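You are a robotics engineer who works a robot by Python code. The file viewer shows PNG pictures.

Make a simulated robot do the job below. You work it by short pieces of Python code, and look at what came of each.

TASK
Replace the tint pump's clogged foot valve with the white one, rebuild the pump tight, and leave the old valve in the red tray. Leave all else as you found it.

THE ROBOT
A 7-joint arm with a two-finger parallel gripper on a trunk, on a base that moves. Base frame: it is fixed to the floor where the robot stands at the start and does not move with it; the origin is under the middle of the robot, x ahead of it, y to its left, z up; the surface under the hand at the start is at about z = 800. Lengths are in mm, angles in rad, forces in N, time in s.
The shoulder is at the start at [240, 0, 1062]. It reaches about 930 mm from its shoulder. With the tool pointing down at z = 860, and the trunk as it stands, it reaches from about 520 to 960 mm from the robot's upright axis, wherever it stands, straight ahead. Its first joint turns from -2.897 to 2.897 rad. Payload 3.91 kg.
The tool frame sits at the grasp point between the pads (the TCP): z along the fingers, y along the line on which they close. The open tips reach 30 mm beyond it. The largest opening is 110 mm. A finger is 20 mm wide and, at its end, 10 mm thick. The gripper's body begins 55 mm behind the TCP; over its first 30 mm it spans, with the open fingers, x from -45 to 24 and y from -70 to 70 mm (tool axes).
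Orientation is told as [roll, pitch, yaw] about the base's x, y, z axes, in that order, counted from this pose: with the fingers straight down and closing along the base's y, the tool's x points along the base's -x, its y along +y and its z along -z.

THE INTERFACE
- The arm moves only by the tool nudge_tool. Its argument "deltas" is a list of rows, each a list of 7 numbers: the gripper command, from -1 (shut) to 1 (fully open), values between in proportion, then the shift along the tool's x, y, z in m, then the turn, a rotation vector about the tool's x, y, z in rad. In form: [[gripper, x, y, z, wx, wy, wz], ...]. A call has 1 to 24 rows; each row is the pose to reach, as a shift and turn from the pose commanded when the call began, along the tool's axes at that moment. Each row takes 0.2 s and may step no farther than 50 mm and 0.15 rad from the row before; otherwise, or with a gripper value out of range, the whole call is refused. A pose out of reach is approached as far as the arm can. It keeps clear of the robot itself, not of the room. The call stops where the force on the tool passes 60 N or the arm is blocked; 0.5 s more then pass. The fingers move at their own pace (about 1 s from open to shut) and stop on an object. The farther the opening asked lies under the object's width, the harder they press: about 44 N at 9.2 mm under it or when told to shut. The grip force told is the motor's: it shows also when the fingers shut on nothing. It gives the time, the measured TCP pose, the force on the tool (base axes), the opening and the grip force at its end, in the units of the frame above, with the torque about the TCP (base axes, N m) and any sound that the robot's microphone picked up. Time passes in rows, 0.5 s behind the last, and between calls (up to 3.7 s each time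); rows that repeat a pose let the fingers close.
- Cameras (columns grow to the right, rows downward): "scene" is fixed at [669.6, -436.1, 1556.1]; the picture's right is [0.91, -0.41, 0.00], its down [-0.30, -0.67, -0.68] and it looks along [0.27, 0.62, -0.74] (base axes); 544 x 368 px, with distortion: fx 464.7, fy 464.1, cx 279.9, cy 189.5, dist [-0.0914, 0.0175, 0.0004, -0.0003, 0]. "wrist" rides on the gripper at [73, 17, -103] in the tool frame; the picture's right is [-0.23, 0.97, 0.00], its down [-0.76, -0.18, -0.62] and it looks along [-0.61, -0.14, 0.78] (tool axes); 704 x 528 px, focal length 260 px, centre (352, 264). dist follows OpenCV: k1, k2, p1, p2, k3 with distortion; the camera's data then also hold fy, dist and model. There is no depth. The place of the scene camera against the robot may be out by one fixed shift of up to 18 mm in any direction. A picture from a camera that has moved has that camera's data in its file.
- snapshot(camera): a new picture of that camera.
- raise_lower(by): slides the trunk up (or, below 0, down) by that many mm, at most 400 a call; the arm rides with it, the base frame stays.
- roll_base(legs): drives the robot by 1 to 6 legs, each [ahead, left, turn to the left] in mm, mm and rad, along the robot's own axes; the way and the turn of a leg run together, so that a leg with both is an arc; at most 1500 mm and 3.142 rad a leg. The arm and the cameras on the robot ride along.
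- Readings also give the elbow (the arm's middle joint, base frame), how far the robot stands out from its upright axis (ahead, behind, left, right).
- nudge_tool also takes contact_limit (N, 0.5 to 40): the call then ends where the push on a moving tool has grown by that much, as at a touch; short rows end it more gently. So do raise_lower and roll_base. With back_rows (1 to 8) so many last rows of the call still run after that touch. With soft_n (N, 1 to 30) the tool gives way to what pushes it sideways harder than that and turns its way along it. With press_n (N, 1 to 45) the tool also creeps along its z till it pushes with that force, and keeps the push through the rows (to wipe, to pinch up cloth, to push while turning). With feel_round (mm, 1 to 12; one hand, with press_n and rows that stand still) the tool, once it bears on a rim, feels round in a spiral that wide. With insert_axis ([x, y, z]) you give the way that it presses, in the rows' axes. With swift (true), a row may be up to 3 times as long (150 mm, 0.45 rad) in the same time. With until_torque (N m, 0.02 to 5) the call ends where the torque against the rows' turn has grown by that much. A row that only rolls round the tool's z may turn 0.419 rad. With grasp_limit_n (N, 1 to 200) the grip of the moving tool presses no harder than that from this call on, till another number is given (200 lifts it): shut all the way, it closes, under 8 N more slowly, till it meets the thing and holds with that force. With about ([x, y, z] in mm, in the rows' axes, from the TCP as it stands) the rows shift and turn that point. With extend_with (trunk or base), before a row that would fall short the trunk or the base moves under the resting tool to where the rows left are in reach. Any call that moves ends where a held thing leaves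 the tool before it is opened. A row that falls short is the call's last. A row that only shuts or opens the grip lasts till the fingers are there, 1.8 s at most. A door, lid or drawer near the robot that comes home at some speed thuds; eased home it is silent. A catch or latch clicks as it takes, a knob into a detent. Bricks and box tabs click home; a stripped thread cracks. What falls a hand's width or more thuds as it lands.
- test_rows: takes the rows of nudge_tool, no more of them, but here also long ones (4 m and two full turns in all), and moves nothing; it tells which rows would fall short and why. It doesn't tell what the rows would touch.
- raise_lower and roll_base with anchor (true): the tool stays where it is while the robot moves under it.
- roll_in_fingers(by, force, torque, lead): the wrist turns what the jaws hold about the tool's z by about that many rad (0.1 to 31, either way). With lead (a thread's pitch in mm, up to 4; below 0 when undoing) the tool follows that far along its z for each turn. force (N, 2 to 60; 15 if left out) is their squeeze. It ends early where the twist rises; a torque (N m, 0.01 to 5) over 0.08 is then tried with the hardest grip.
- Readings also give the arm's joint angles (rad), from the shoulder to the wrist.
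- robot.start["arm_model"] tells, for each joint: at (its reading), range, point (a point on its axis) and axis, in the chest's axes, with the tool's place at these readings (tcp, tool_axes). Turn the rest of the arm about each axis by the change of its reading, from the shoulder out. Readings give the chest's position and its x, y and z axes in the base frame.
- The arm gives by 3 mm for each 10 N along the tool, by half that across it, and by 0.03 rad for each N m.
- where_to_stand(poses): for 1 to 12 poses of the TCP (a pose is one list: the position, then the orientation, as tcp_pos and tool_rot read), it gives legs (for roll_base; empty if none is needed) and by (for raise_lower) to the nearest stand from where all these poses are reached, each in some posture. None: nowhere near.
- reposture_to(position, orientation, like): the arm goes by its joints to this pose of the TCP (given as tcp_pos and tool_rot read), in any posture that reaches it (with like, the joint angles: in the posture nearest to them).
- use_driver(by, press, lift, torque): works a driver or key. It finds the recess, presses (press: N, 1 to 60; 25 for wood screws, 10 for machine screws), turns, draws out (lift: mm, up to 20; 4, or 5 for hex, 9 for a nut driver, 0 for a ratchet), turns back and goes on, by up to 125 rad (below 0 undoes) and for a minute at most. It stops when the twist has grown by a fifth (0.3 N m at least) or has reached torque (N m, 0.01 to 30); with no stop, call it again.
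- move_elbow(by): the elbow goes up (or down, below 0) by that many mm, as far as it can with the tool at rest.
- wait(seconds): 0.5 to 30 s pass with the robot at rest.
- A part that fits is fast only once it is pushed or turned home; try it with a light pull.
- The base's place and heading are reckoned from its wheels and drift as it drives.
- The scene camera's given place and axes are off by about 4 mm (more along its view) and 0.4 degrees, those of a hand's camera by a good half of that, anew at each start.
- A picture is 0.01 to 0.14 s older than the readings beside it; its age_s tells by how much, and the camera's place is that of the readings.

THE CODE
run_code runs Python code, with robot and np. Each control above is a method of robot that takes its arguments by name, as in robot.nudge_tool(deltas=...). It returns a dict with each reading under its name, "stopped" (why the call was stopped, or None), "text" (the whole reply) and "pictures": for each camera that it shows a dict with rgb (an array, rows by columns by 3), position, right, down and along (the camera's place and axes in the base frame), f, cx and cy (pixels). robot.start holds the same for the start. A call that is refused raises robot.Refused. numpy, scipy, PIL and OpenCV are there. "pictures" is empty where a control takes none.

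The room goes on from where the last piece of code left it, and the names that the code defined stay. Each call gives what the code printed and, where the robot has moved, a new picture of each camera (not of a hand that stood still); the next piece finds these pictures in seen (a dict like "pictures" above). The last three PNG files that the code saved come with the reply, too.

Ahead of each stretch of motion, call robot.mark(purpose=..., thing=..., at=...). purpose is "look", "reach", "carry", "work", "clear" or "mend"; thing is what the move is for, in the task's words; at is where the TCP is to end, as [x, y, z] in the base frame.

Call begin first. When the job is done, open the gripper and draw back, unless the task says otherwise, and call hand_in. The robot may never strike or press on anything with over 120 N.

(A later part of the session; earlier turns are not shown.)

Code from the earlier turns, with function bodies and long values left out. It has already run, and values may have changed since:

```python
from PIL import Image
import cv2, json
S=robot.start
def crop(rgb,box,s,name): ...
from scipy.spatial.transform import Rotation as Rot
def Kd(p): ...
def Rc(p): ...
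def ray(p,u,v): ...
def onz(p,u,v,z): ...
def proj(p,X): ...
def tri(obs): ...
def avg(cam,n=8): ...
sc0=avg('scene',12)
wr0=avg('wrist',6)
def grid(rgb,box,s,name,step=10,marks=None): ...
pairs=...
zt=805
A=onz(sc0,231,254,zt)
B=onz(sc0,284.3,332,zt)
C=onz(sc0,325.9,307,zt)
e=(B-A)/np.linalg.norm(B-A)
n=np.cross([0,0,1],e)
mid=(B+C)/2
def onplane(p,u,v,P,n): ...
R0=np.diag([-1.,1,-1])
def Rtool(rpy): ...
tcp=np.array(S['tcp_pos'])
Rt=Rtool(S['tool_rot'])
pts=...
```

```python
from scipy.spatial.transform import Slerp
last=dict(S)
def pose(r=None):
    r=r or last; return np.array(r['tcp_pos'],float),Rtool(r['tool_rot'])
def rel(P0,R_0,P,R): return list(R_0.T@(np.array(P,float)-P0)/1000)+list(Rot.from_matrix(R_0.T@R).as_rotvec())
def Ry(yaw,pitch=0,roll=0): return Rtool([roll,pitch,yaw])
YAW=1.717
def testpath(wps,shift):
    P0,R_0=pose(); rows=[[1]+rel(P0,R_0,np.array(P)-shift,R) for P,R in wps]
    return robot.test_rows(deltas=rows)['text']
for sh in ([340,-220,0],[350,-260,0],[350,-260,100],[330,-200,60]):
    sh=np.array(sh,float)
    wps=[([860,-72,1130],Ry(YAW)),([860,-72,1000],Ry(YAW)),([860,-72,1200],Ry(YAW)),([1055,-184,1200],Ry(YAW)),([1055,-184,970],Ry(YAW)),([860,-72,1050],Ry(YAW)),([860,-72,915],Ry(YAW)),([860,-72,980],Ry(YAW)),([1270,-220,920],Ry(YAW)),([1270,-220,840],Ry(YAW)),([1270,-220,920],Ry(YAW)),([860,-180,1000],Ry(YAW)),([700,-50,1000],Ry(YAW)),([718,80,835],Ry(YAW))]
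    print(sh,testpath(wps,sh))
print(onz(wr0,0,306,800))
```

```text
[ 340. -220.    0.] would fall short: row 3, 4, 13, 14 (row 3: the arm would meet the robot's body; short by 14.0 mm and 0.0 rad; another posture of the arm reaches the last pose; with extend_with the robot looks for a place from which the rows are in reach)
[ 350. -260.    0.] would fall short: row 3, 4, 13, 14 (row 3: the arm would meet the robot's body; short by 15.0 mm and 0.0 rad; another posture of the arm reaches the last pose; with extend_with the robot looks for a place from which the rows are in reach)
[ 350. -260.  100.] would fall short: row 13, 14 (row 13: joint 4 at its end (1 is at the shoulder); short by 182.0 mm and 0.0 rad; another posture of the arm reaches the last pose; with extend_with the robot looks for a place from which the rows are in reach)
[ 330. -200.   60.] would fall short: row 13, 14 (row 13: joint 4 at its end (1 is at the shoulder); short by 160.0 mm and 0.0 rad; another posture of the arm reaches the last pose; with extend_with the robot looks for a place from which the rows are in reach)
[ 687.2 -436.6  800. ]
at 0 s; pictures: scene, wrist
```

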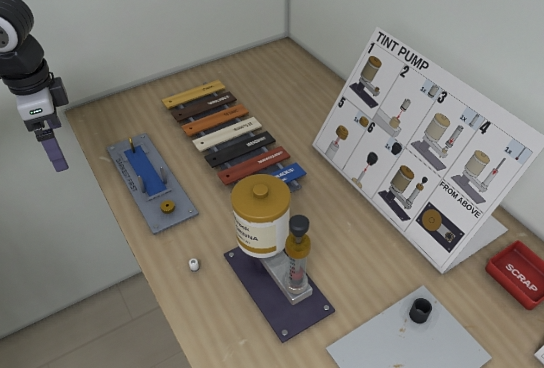

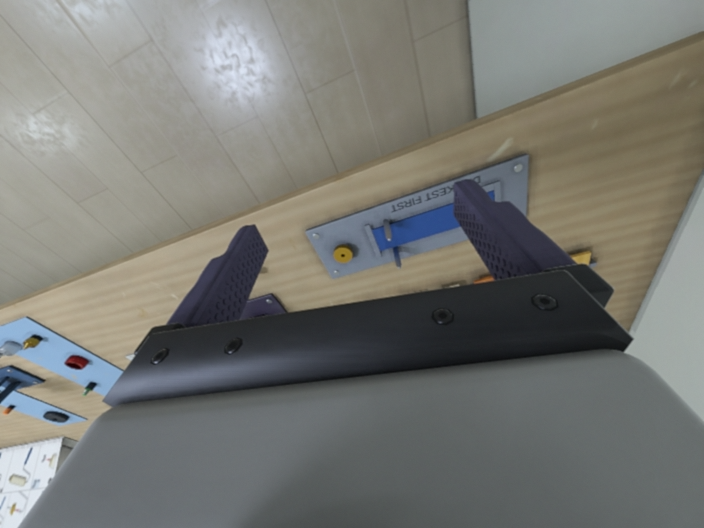

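```python
for sh in ([350,-260,100],[340,-220,100],[330,-200,100],[350,-300,100]):
  for vy in (YAW,YAW-0.7):
    sh=np.array(sh,float)
    wps=[([860,-72,1130],Ry(YAW)),([860,-72,1000],Ry(YAW)),([860,-72,1220],Ry(YAW)),([1055,-184,1200],Ry(YAW)),([1055,-184,970],Ry(YAW)),([860,-72,1050],Ry(YAW)),([860,-72,915],Ry(YAW)),([860,-72,980],Ry(YAW)),([1270,-220,920],Ry(YAW)),([1270,-220,840],Ry(YAW)),([1270,-220,920],Ry(YAW)),([900,-50,1080],Ry(YAW)),([710,80,1080],Ry(vy)),([710,80,835],Ry(vy))]
    print(sh,vy,testpath(wps,sh))
```

```text
[ 350. -260.  100.] 1.717 would fall short: row 13, 14 (row 13: the arm would meet the robot's body; short by 123.0 mm and 0.0 rad; another posture of the arm reaches the last pose; with extend_with the robot looks for a place from which the rows are in reach)
[ 350. -260.  100.] 1.0170000000000001 would fall short: row 13, 14 (row 13: the arm would meet the robot's body; short by 115.0 mm and 0.349 rad; another posture of the arm reaches the last pose; with extend_with the robot looks for a place from which the rows are in reach)
[ 340. -220.  100.] 1.717 would fall short: row 13, 14 (row 13: the arm would meet the robot's body; short by 102.0 mm and 0.0 rad; another posture of the arm reaches the last pose; with extend_with the robot looks for a place from which the rows are in reach)
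[ 340. -220.  100.] 1.0170000000000001 would fall short: row 13, 14 (row 13: the arm would meet the robot's body; short by 101.0 mm and 0.314 rad; another posture of the arm reaches the last pose; with extend_with the robot looks for a place from which the rows are in reach)
[ 330. -200.  100.] 1.717 would fall short: row 13, 14 (row 13: the arm would meet the robot's body; short by 91.0 mm and 0.0 rad; another posture of the arm reaches the last pose; with extend_with the robot looks for a place from which the rows are in reach)
[ 330. -200.  100.] 1.0170000000000001 would fall short: row 13, 14 (row 13: the arm would meet the robot's body; short by 81.0 mm and 0.244 rad; another posture of the arm reaches the last pose; with extend_with the robot looks for a place from which the rows are in reach)
[ 350. -300.  100.] 1.717 would fall short: row 13, 14 (row 13: the arm would meet the robot's body; short by 126.0 mm and 0.0 rad; another posture of the arm reaches the last pose; with extend_with the robot looks for a place from which the rows are in reach)
[ 350. -300.  100.] 1.0170000000000001 would fall short: row 13, 14 (row 13: the arm would meet the robot's body; short by 127.0 mm and 0.384 rad; another posture of the arm reaches the last pose; with extend_with the robot looks for a place from which the rows are in reach)
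at 0 s; pictures: scene, wrist
```

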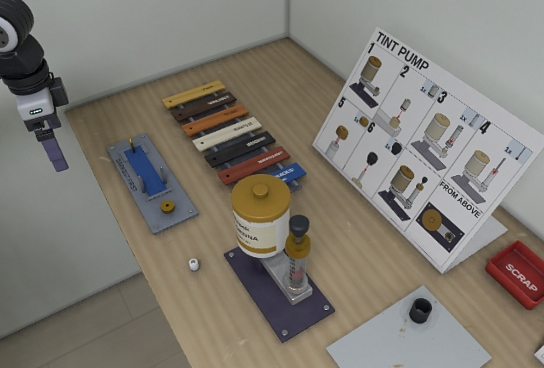

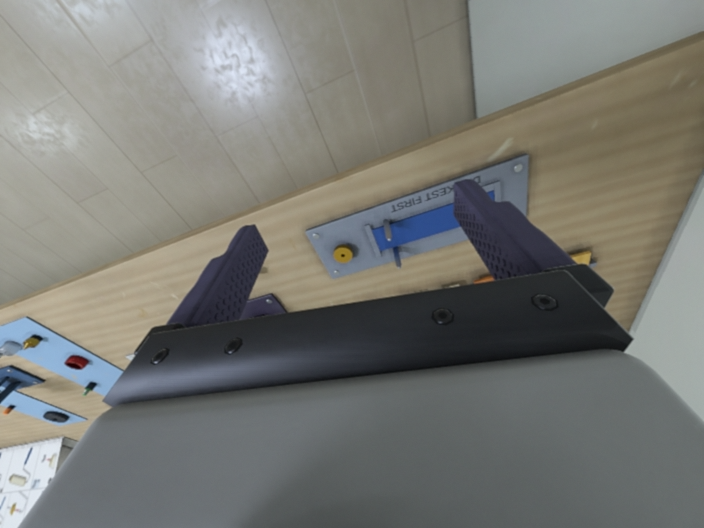

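```python
def testpath2(wps,bx,by,h,dz):
    P0,R_0=pose(); Rz=Rot.from_euler('z',-h).as_matrix()
    rows=[[1]+rel(P0,R_0,Rz@(np.array(P)-[bx,by,dz]),Rz@R) for P,R in wps]
    return robot.test_rows(deltas=rows)['text'][:150]
wps=[([860,-72,1130],Ry(YAW)),([860,-72,1000],Ry(YAW)),([860,-72,1220],Ry(YAW)),([1055,-184,1200],Ry(YAW)),([1055,-184,970],Ry(YAW)),([860,-72,1050],Ry(YAW)),([860,-72,915],Ry(YAW)),([860,-72,980],Ry(YAW)),([1270,-220,920],Ry(YAW)),([1270,-220,840],Ry(YAW)),([1270,-220,920],Ry(YAW)),([900,-50,1080],Ry(YAW)),([710,80,1080],Ry(YAW)),([710,80,835],Ry(YAW))]
for sx,sy in ((575,-220),(575,-270),(590,-320)):
  for h in (0.3,0.5,0.7,0.9):
    bx,by=sx-240*np.cos(h),sy-240*np.sin(h)
    print(sx,sy,h,round(bx),round(by),'edge',round((654.8-bx)*0.989+(-106.7-by)*0.147),testpath2(wps,bx,by,h,100))
```

```text
575 -220 0.3 346 -291 edge 333 every row is in reach
575 -220 0.5 364 -335 edge 321 every row is in reach
575 -220 0.7 391 -375 edge 300 every row is in reach
575 -220 0.9 426 -408 edge 271 every row is in reach
575 -270 0.3 346 -341 edge 340 every row is in reach
575 -270 0.5 364 -385 edge 328 every row is in reach
575 -270 0.7 391 -425 edge 307 every row is in reach
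575 -270 0.9 426 -458 edge 278 every row is in reach
590 -320 0.3 361 -391 edge 333 every row is in reach
590 -320 0.5 379 -435 edge 321 every row is in reach
590 -320 0.7 406 -475 edge 300 every row is in reach
590 -320 0.9 441 -508 edge 271 every row is in reach
at 0 s; pictures: scene, wrist
```

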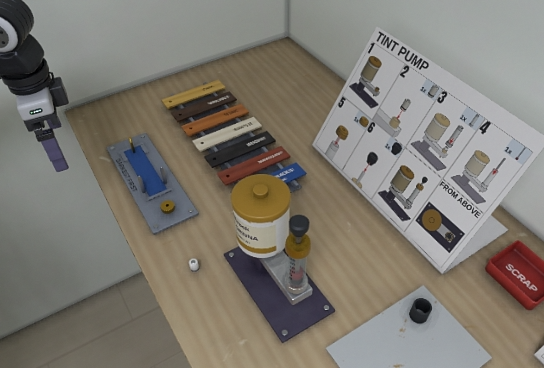

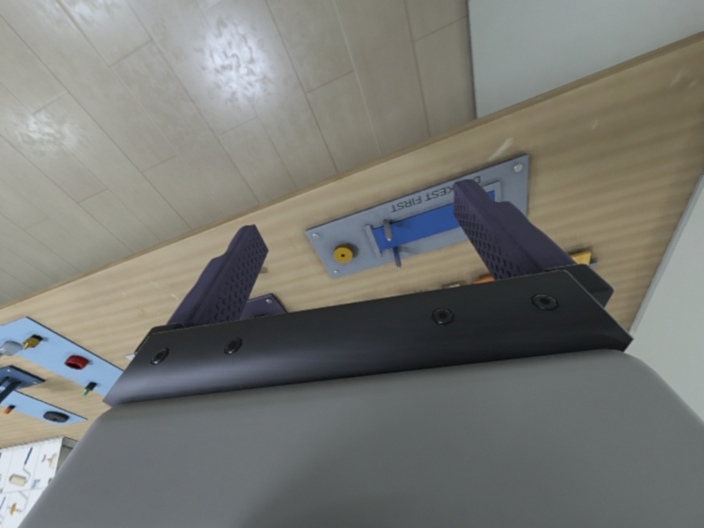

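```python
print([onz(wr0,u,v,0) for u,v in((0,0),(0,150),(0,300),(200,0))])
def show(r,extra=''):
    global last
    last=r
    print(extra,'t',r.get('time'),'stop',r['stopped'],'tcp',r.get('tcp_pos'),'rot',r.get('tool_rot'),'F',r.get('ft_force'),'T',r.get('wrist_torque'),'gap',r.get('finger_gap'),'gf',r.get('grip_force'))
    for l in r['text'].split('\n'):
        if not any(l.startswith(k) for k in('time','tcp_pos','tool_rot','ft_force:','wrist_torque','finger_gap','grip_force','joint angles','elbow','trunk travel','robot x','stands out','chest')): print('   >',l)
    return r
w=0.353; d=np.array([347-0.3,-312-1.5]); M=np.array([[np.sin(w),-(1-np.cos(w))],[1-np.cos(w),np.sin(w)]])/w
v=np.linalg.solve(M,d); print(v)
robot.mark(purpose='reach',thing='tint pump',at=[778,132,1128])
show(robot.raise_lower(by=100))
r=show(robot.roll_base(legs=[[float(v[0]),float(v[1]),w]])); print(r['text'])
```

```text
[array([ 101.9, -735.4,    0. ]), array([  443.4, -1194.3,     0. ]), array([ 1137.7, -2127.5,     0. ]), array([ 242.1, -136.4,    0. ])]
[ 287.8 -371.4]
 t 1.9 stop None tcp [556.8, 269.8, 1128.1] rot [0.0, -0.001, 0.001] F [-1.0, 0.2, 0.5] T [0.02, -0.03, 0.02] gap 110.1 gf 0.1
 t 5.2 stop None tcp [775.4, 143.2, 1128.6] rot [-0.001, 0.0, 0.359] F [0.1, -0.3, 0.4] T [0.04, 0.0, 0.04] gap 110.1 gf 0.1
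time: 5.2
tcp_pos: [775.4, 143.2, 1128.6]
tool_rot: [-0.001, 0.0, 0.359]
ft_force: [0.1, -0.3, 0.4]
wrist_torque: [0.04, 0.0, 0.04]
finger_gap: 110.1
grip_force: 0.1
joint angles: [-1.655, 1.59, 1.108, 1.99, 1.353, 1.983, 2.758]
elbow: [446.7, 118.5, 1181.7]
trunk travel left (down, up): [-675.0, 7.0]
robot x, y, heading: [346.3, -305.0, 0.354]
stands out: [606.0, 340.0, 423.0, 340.0]
chest position: [477.5, -255.3, 1160.7]
chest axes: [[0.9367, 0.3502, -0.0006], [-0.3502, 0.9367, 0.0007], [0.0009, -0.0005, 1.0]]
at 5 s; pictures: scene, wrist
```

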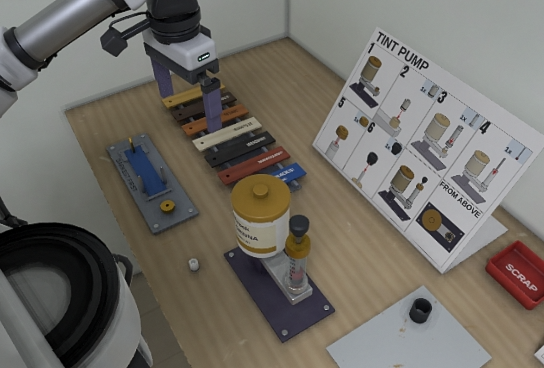

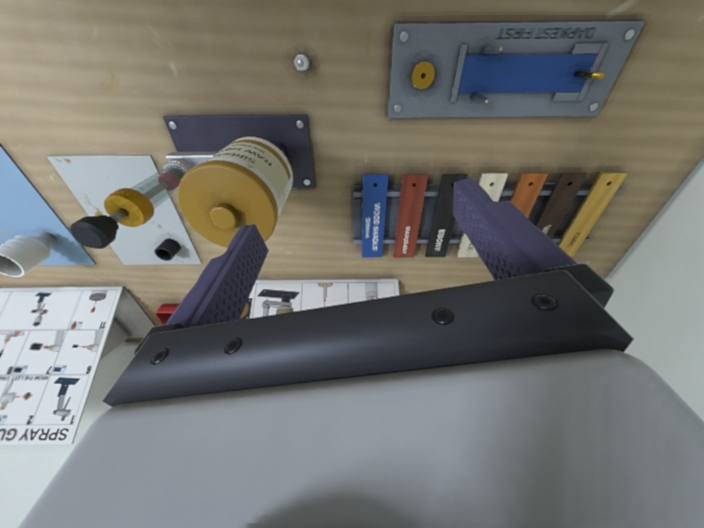

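```python
sc1=avg('scene',10); wr1=avg('wrist',8)
print({k:v for k,v in sc1.items() if k!='rgb'})
grid(wr1['rgb'],(60,100,230,270),7,'a.png')
grid(wr1['rgb'],(270,20,450,200),6,'b.png')
grid(sc1['rgb'],(90,0,250,150),7,'c.png',marks=proj(sc1,pose()[0]+np.array(pts)@pose()[1].T))
```

```text
{'position': array([ 669.6, -436.1, 1556.1]), 'right': array([ 0.9, -0.4,  0. ]), 'down': array([-0.3, -0.7, -0.7]), 'along': array([ 0.3,  0.6, -0.7]), 'f': 464.7, 'cx': 279.9, 'cy': 189.5, 'fy': 464.1, 'dist': array([-0.1,  0. ,  0. , -0. ,  0. ]), 'model': 'radial', 'age_s': 0.113}
at 5 s; pictures: a.png, b.png, c.png
```

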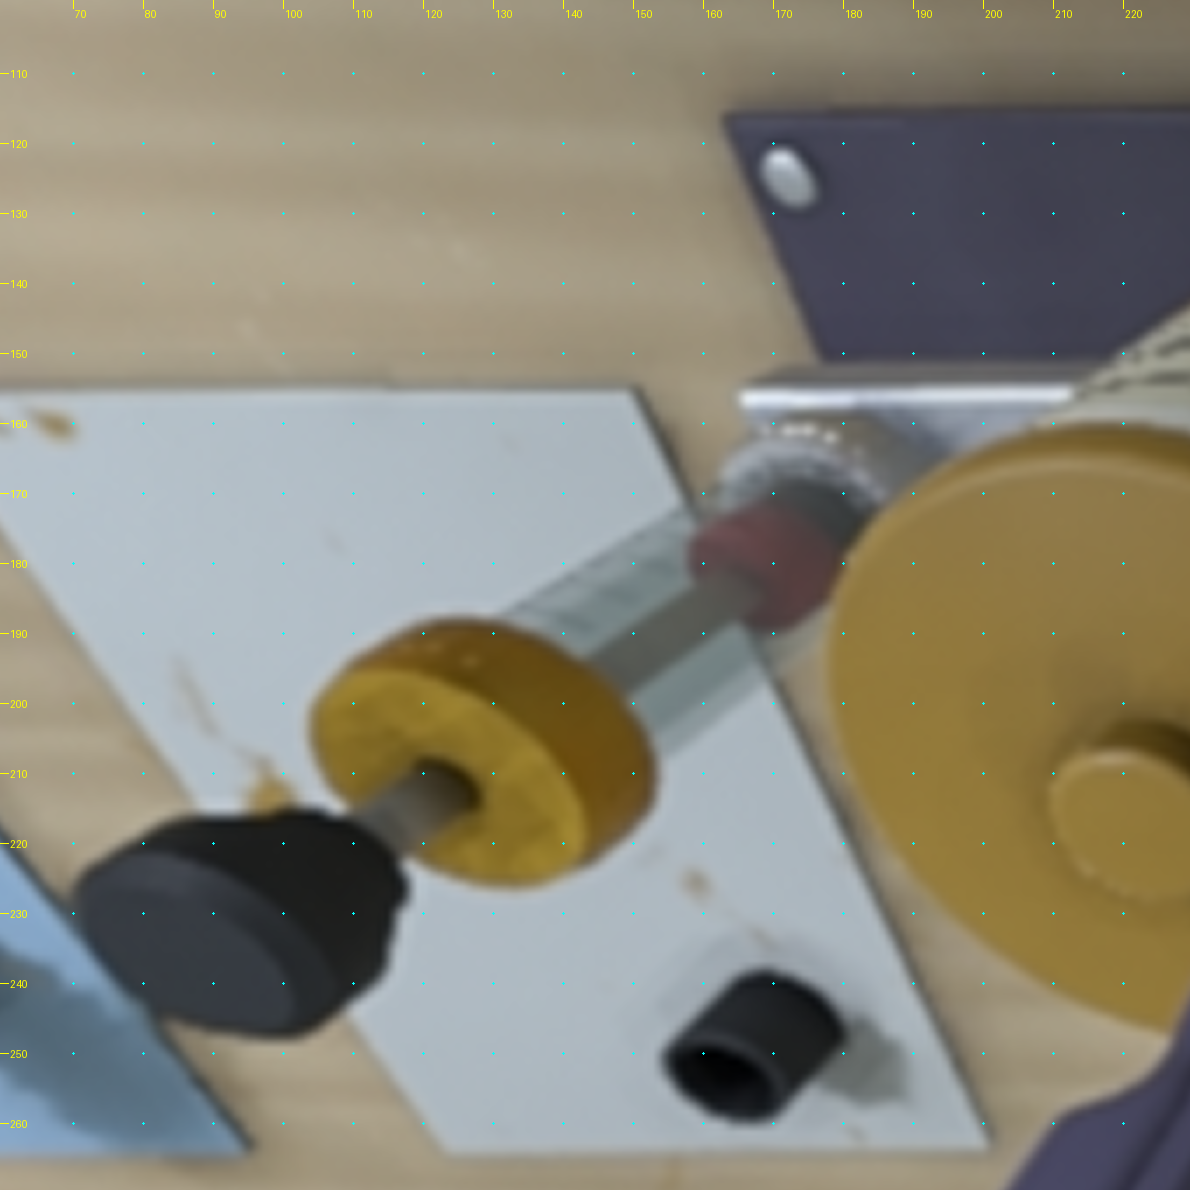

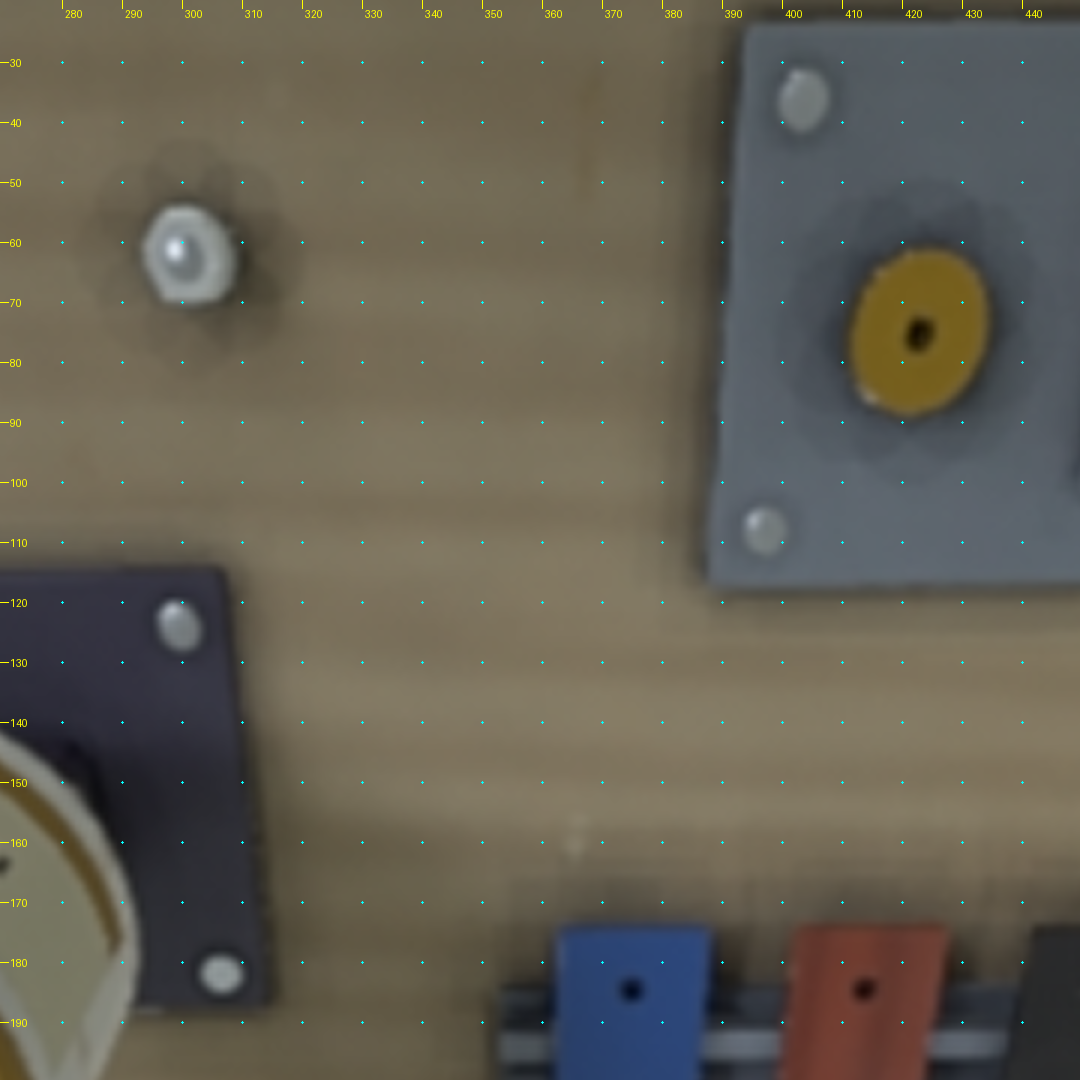

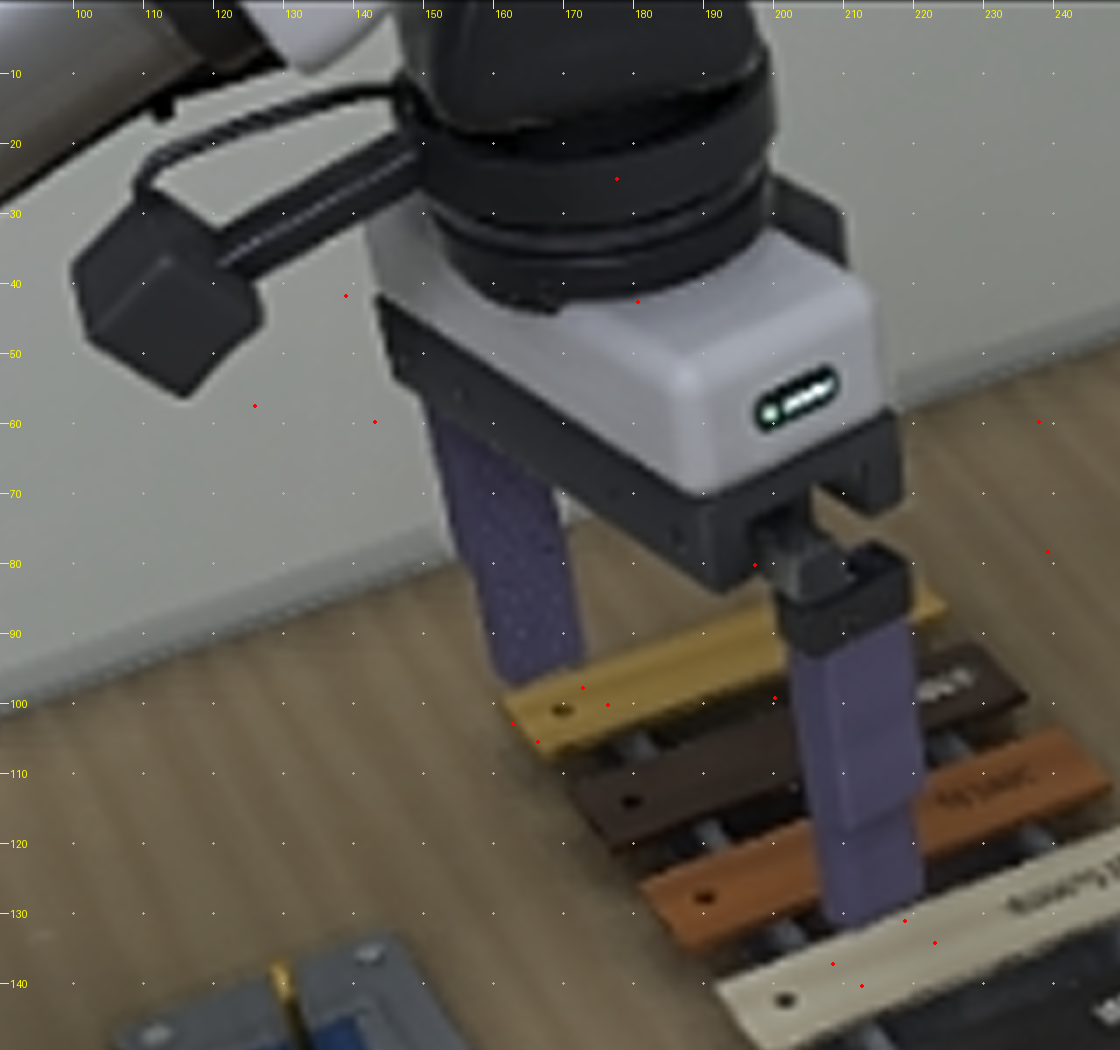

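```python
for n,o in dict(knobtop=[(sc1,298.7,221.5),(wr1,86.5,235.5)],captop=[(sc1,297.6,241.5),(wr1,123,211.5)],valve=[(sc1,192.8,261),(wr1,300,62)],psA=[(sc1,231,254),(wr1,299.7,124)],psB=[(sc1,284.3,332),(wr1,172.3,125)],cup=[(sc1,422,307),(wr1,162.5,253)],
  knobW=[(wr0,342.6,255),(wr1,422.8,75.3)],s1W=[(wr0,315.5,235.5),(wr1,403.5,36.3)],s2W=[(wr0,336.3,272),(wr1,397.2,108)],psAW=[(wr0,268.7,300.7),(wr1,299.7,124)]).items(): print(n,*tri(o))
def gcmd(gap): return float(np.clip(gap/55.-1,-1,1))
def path_rows(wps,g,vmax=42,wmax=0.135,rad=30,hold=0,start=None,acc=14,g0=None):
    """wps: list of (P,R). Rounded corners, eased speed. g: grip command"""
    P0,R_0=start or pose()
    Ps=[P0]+[np.array(w[0],float) for w in wps]; Rs=[R_0]+[w[1] for w in wps]
    L=[max(np.linalg.norm(Ps[i+1]-Ps[i]),Rot.from_matrix(Rs[i].T@Rs[i+1]).magnitude()*vmax/wmax,1e-6) for i in range(len(wps))]
    s=np.r_[0,np.cumsum(L)]; T=s[-1]
    rv=np.array([Rot.from_matrix(R_0.T@R).as_rotvec() for R in Rs]); Q=np.c_[np.array(Ps),rv]
    f=lambda x:np.array([np.interp(x,s,Q[:,k]) for k in range(6)])
    def fs(x):
        h=min(rad,x,T-x); return np.mean([f(x+t) for t in np.linspace(-h,h,11)],0)
    n=1
    while True:
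        st=np.array([min(vmax,acc*(i+1),acc*(n-i)) for i in range(n)],float)
        if st.sum()>=T: break
        n+=1
    xs=np.cumsum(st)/st.sum()*T
    rows=[]
    for i,x in enumerate(xs):
        q=fs(min(x,T)); gg=g if g0 is None else g0+(g-g0)*min(1,(i+1)/n)
        rows.append([float(gg)]+[float(a) for a in R_0.T@(q[:3]-P0)/1000]+[float(a) for a in q[3:]])
    return rows+[rows[-1]]*hold
def go(wps,g,label='',vmax=42,wmax=0.135,rad=30,hold=0,acc=14,g0=None,**kw):
    rows=path_rows(wps,g,vmax,wmax,rad,hold,acc=acc,g0=g0)
    assert len(rows)<=24,len(rows)
    return show(robot.nudge_tool(deltas=rows,**kw),label)
```

```text
knobtop [ 851.7  -77.1 1044.4] [array([-3.8,  3.7]), array([2.4, 8.6])]
captop [851.6 -77.3 998.6] [array([-3.5,  3.1]), array([1.8, 7. ])]
valve [713.   70.9 833.7] [array([-2.3,  0.7]), array([-0.2,  4.6])]
psA [785.3  68.4 815.7] [array([-2.6,  1.3]), array([0. , 4.3])]
psB [ 813.1 -116.8  809.8] [array([-3.4,  2. ]), array([1.1, 5.2])]
cup [1041.  -186.4  834.1] [array([-3.6,  4. ]), array([1. , 4.8])]
knobW [701.3 223.2 825.3] [array([0.8, 0.3]), array([-0.7, -0.7])]
s1W [667.2 191.4 813. ] [array([0.8, 0.3]), array([-0.7, -0.9])]
s2W [742.  201.8 811.3] [array([0.7, 0.3]), array([-0.6, -0.7])]
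psAW [780.1  66.5 810. ] [array([0.7, 0.2]), array([-0.7, -0.6])]
at 5 s; pictures: none, as the robot has not moved
```

```python
robot.mark(purpose='reach',thing='pump cap',at=[846,-75,1110])
r=go([([846,-75,1110],Ry(YAW))],gcmd(60),g0=1,acc=18); print(r['joint angles'],r['elbow'])
sc2=avg('scene',6); wr2=avg('wrist',6); st2=last
grid(wr2['rgb'],(240,100,480,320),5,'a.png')
```

```text
t 8.1 stop None tcp [842.0, -75.5, 1109.1] rot [0.003, -0.003, 1.714] F [-0.1, -0.7, 0.9] T [0.01, 0.01, 0.04] gap 60.3 gf 0.0
   > joints allow a turn about the tool's z of: [2.269, -0.349]
[-1.412, 1.918, 1.197, 2.339, 1.066, 1.588, 0.791] [534.1, 111.4, 1294.5]
at 8 s; pictures: scene, wrist, a.png
```

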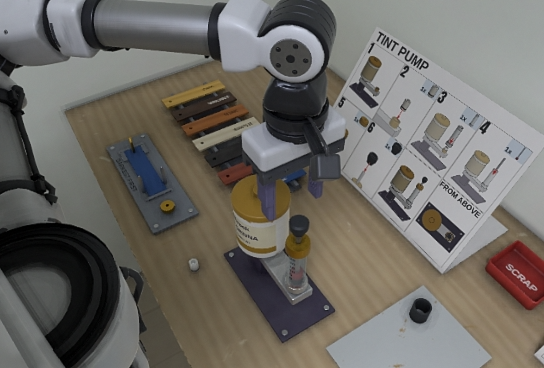

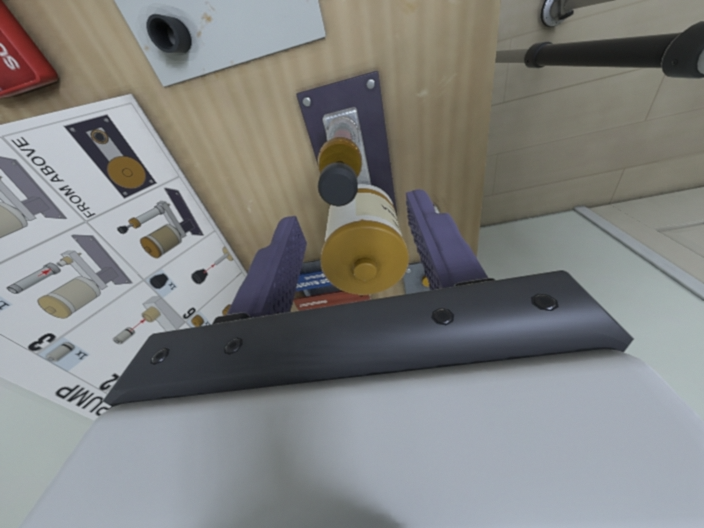

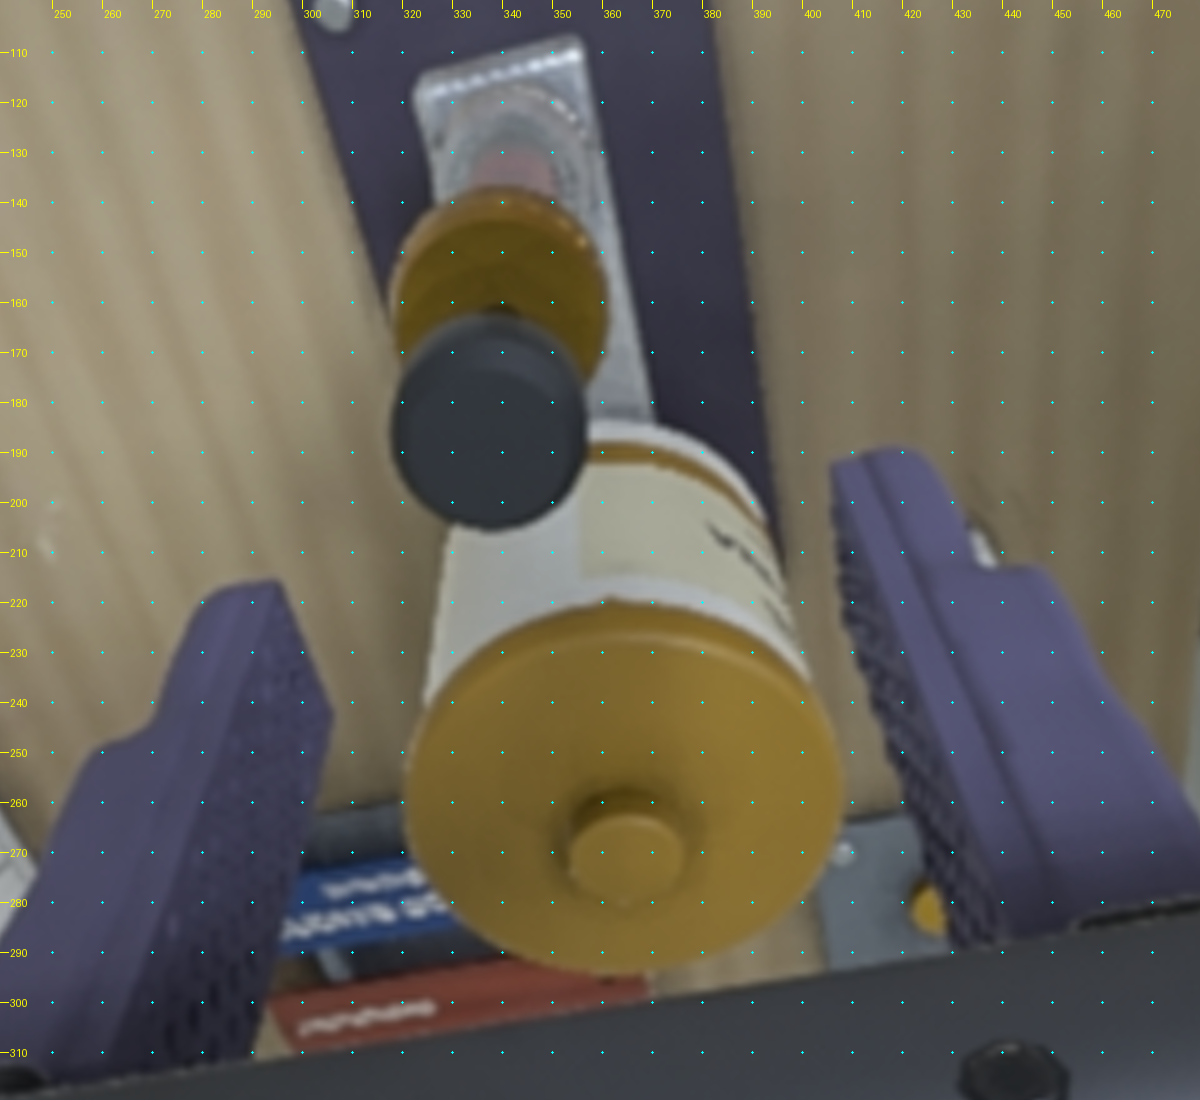

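```python
r=robot.snapshot(camera='wrist'); print(r['text']); print(wr2['position'],st2['pictures']['wrist']['position'])
grid(wr2['rgb'],(120,0,400,130),5,'a.png')
im=Image.fromarray(wr2['rgb']).crop((0,90,260,420)).resize((1040,1320),Image.BICUBIC).rotate(135,expand=True,resample=Image.BICUBIC); im.save('b.png')
grid(sc2['rgb'],(230,100,360,260),7,'c.png',marks=proj(sc2,pose()[0]+np.array([[x,y,25] for x in(-10,10) for y in (-40,-30,30,40)])@pose()[1].T))
for n,o in dict(knobtop=[(wr2,337.5,188.5),(wr1,86.5,235.5)],captop=[(wr2,339.3,164.5),(wr1,123,211.5)],lid=[(wr2,365,272),(wr1,222,217)]).items(): print(n,*tri(o))
```

```text
taken
Traceback (most recent call last):
  File "code13", line 2, in <module>
    r=robot.snapshot(camera='wrist'); print(r['text']); print(wr2['position'],st2['pictures']['wrist']['position'])
                                                                              ~~~~~~~~~~~~~~~^^^^^^^^^
KeyError: 'wrist'
at 8 s; pictures: none, as the robot has not moved
```

```python
print(r.keys()); P,Rt=pose(); print(wr2['position'],Rt.T@(wr2['position']-P))
grid(wr2['rgb'],(120,0,400,130),5,'a.png')
im=Image.fromarray(wr2['rgb']).crop((0,90,260,420)).resize((780,990),Image.BICUBIC).rotate(-120,expand=True,resample=Image.BICUBIC); im.save('b.png')
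grid(sc2['rgb'],(230,100,360,260),7,'c.png',marks=proj(sc2,pose()[0]+np.array([[x,y,25] for x in(-10,10) for y in (-40,-30,30,40)])@pose()[1].T))
for n,o in dict(knobtop=[(wr2,337.5,188.5),(wr1,86.5,235.5)],captop=[(wr2,339.3,164.5),(wr1,123,211.5)],lid=[(wr2,365,272),(wr1,222,217)]).items(): print(n,*tri(o))
P0,R_0=pose()
for z in (1110,1050,1005,1200):
  for a in (-0.5,-1.0,-1.6,1.6):
    print(z,a,robot.test_rows(deltas=[[0]+rel(P0,R_0,[848,-75,z],Ry(YAW)),[0]+rel(P0,R_0,[848,-75,z],Ry(YAW-a))])['text'][:130])
```

```text
dict_keys(['stopped', 'text', 'taken', 'pictures'])
[ 833.6 -150.9 1212.1] [  73.1   19.4 -103.2]
knobtop [ 848.   -80.9 1038.7] [array([ 1.2, -0.8]), array([0.8, 1. ])]
captop [848.6 -82.  991.5] [array([ 0.5, -0.4]), array([0.4, 0.5])]
lid [ 833.5   24.  1006.6] [array([ 0.8, -0.6]), array([0.4, 1. ])]
1110 -0.5 every row is in reach
1110 -1.0 every row is in reach
1110 -1.6 every row is in reach
1110 1.6 every row is in reach
1050 -0.5 every row is in reach
1050 -1.0 every row is in reach
1050 -1.6 every row is in reach
1050 1.6 every row is in reach
1005 -0.5 every row is in reach
1005 -1.0 every row is in reach
1005 -1.6 every row is in reach
1005 1.6 every row is in reach
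1200 -0.5 every row is in reach
1200 -1.0 every row is in reach
1200 -1.6 every row is in reach
1200 1.6 every row is in reach
at 8 s; pictures: scene, wrist, a.png, b.png, c.png
```

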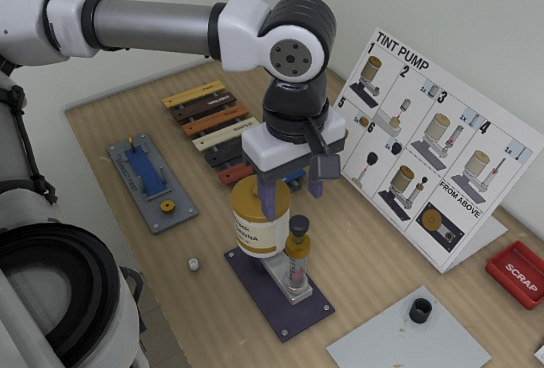

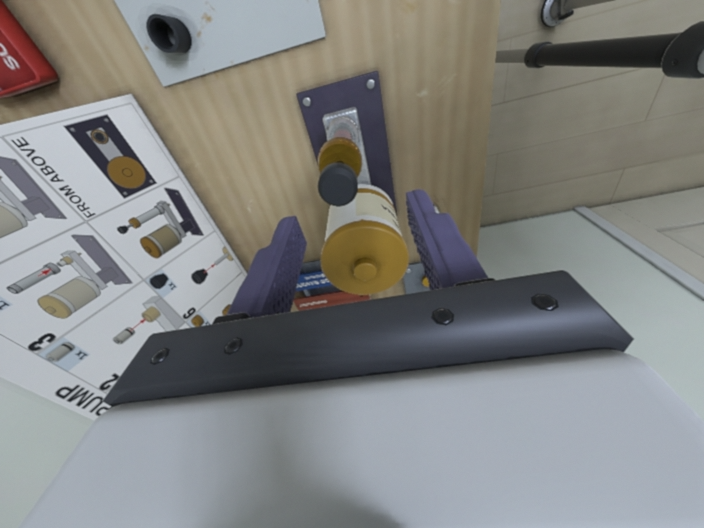

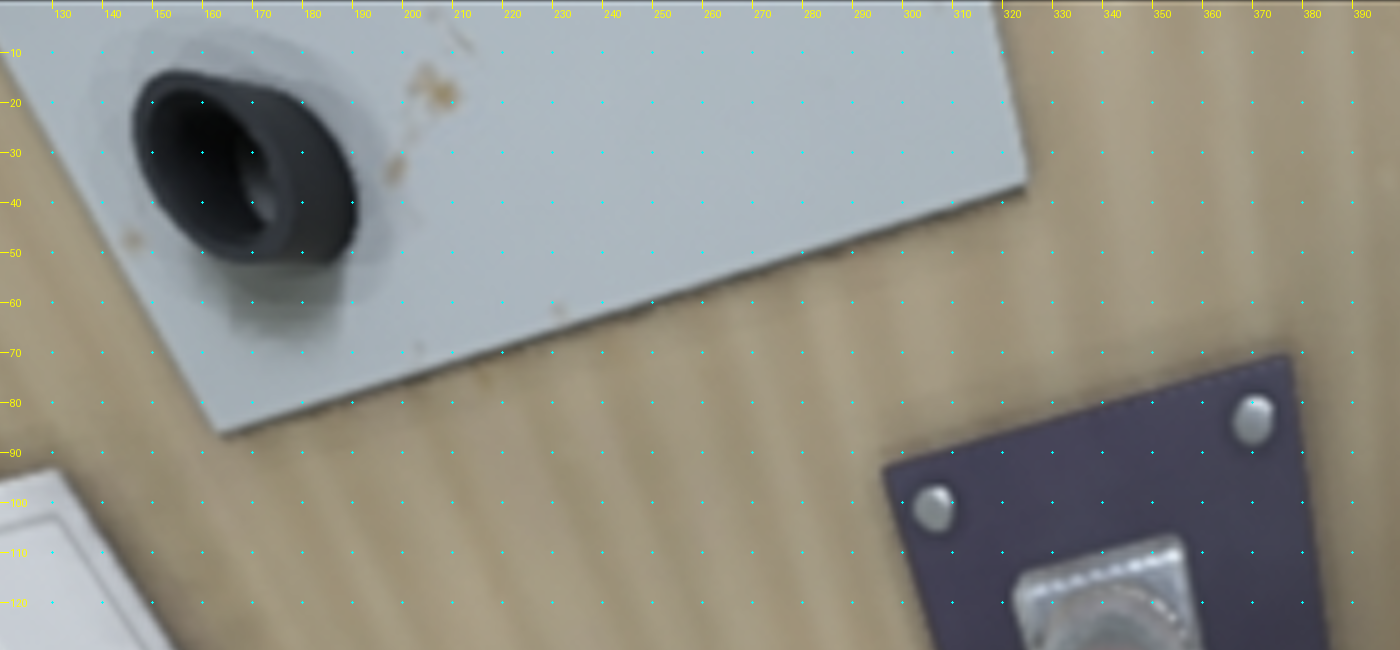

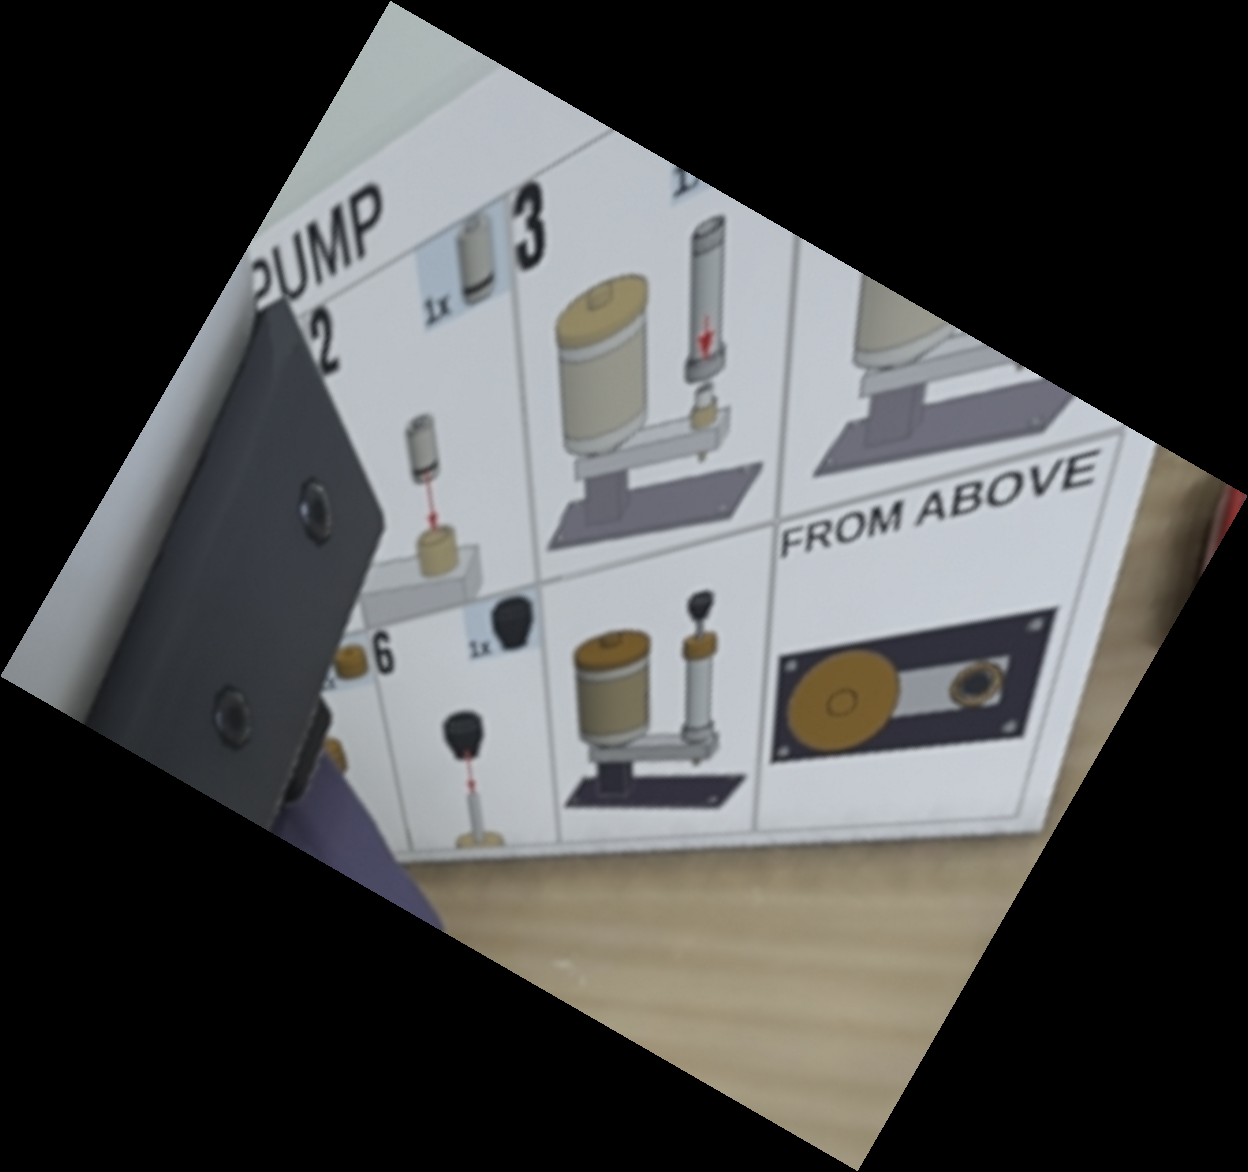

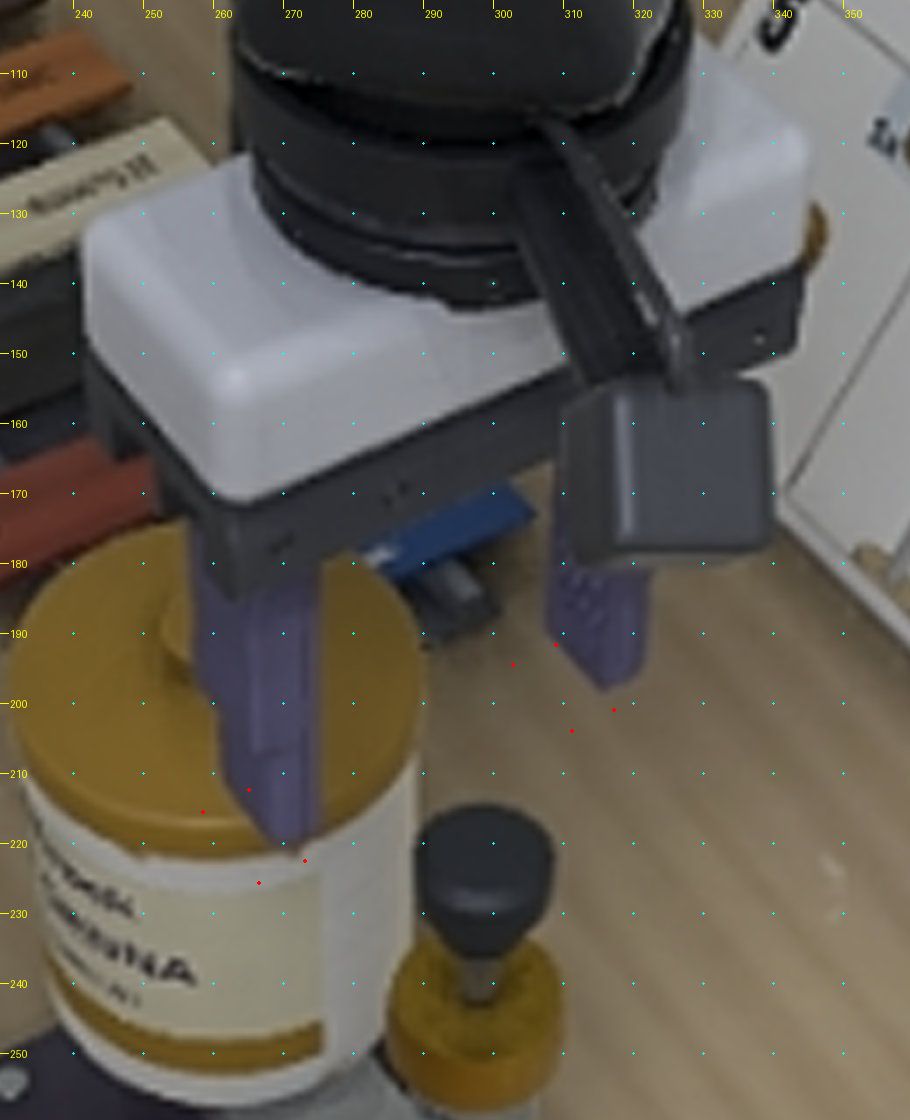

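```python
P,Rt=pose(S); p=S['pictures']['wrist']
tc=Rt.T@(p['position']-P); Rtc=Rt.T@Rc(p).T
print(tc, np.round(Rtc,3).tolist())
def orth(M):
    U,_,V=np.linalg.svd(M); return U@V
def tcp_of(p):
    R=orth(Rc(p).T@Rtc.T); return np.array(p['position'])-R@tc,R
def now():
    return tcp_of(robot.snapshot(camera='wrist')['pictures']['wrist'])
def rpy(R): return np.round(Rot.from_matrix(R@R0).as_euler('xyz'),4).tolist()
P,R=now(); print(P,rpy(R)); print(tcp_of(wr1)[0],rpy(tcp_of(wr1)[1]))
grid(wr2['rgb'],(255,180,325,320),8,'a.png',step=5)
grid(wr2['rgb'],(390,170,470,300),8,'b.png',step=5)
```

```text
[  73.9   17.  -103.3] [[-0.229, -0.762, -0.606], [0.973, -0.179, -0.142], [-0.0, -0.622, 0.783]]
[ 839.3  -75.  1109.1] [0.0046, -0.0041, 1.7142]
[ 771.8  142.9 1128.4] [0.0013, 0.0009, 0.361]
at 8 s; pictures: a.png, b.png
```

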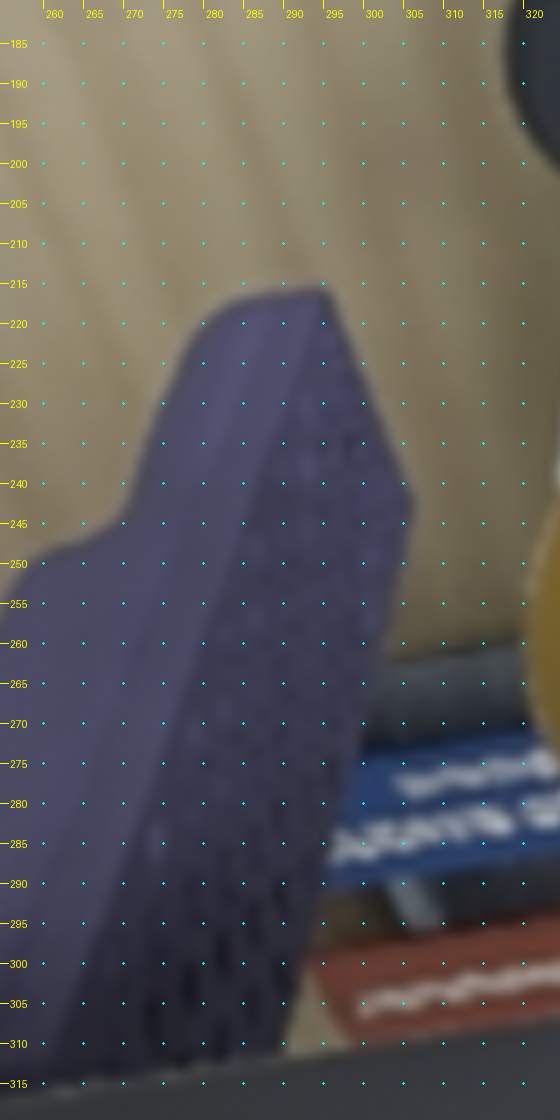

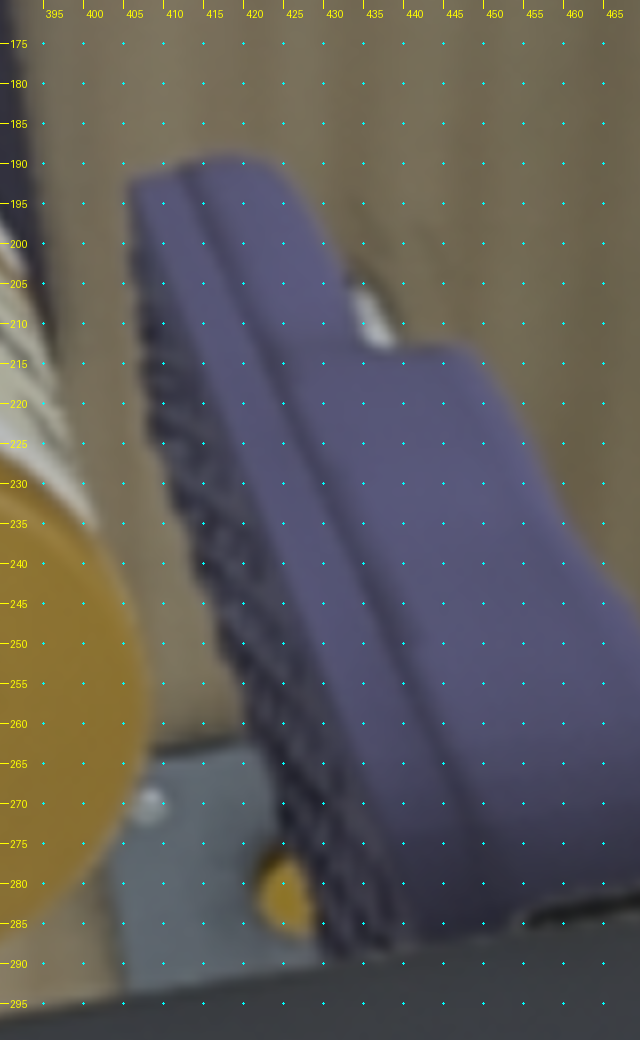

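```python
r=show(robot.wait(seconds=0.5)); print(r['text']); P,R=now(); print(P,rpy(R))
```

```text
t 8.6 stop None tcp [842.0, -75.3, 1109.2] rot [0.004, -0.005, 1.712] F [-0.2, -0.2, 0.5] T [0.0, -0.01, -0.02] gap 60.3 gf 0.0
   > mean force: [0.11, 0.13, 0.16]
time: 8.6
tcp_pos: [842.0, -75.3, 1109.2]
tool_rot: [0.004, -0.005, 1.712]
ft_force: [-0.2, -0.2, 0.5]
mean force: [0.11, 0.13, 0.16]
wrist_torque: [0.0, -0.01, -0.02]
finger_gap: 60.3
grip_force: 0.0
joint angles: [-1.414, 1.916, 1.197, 2.337, 1.066, 1.588, 0.794]
elbow: [534.1, 111.4, 1294.5]
trunk travel left (down, up): [-675.0, 7.0]
robot x, y, heading: [345.8, -304.8, 0.354]
stands out: [607.0, 340.0, 398.0, 340.0]
chest position: [477.0, -255.8, 1159.8]
chest axes: [[0.9368, 0.3498, 0.0], [-0.3498, 0.9368, 0.0], [0.0, 0.0, 1.0]]
[ 839.3  -74.8 1109.1] [0.0043, -0.0033, 1.7133]
at 9 s; pictures: scene, wrist
```

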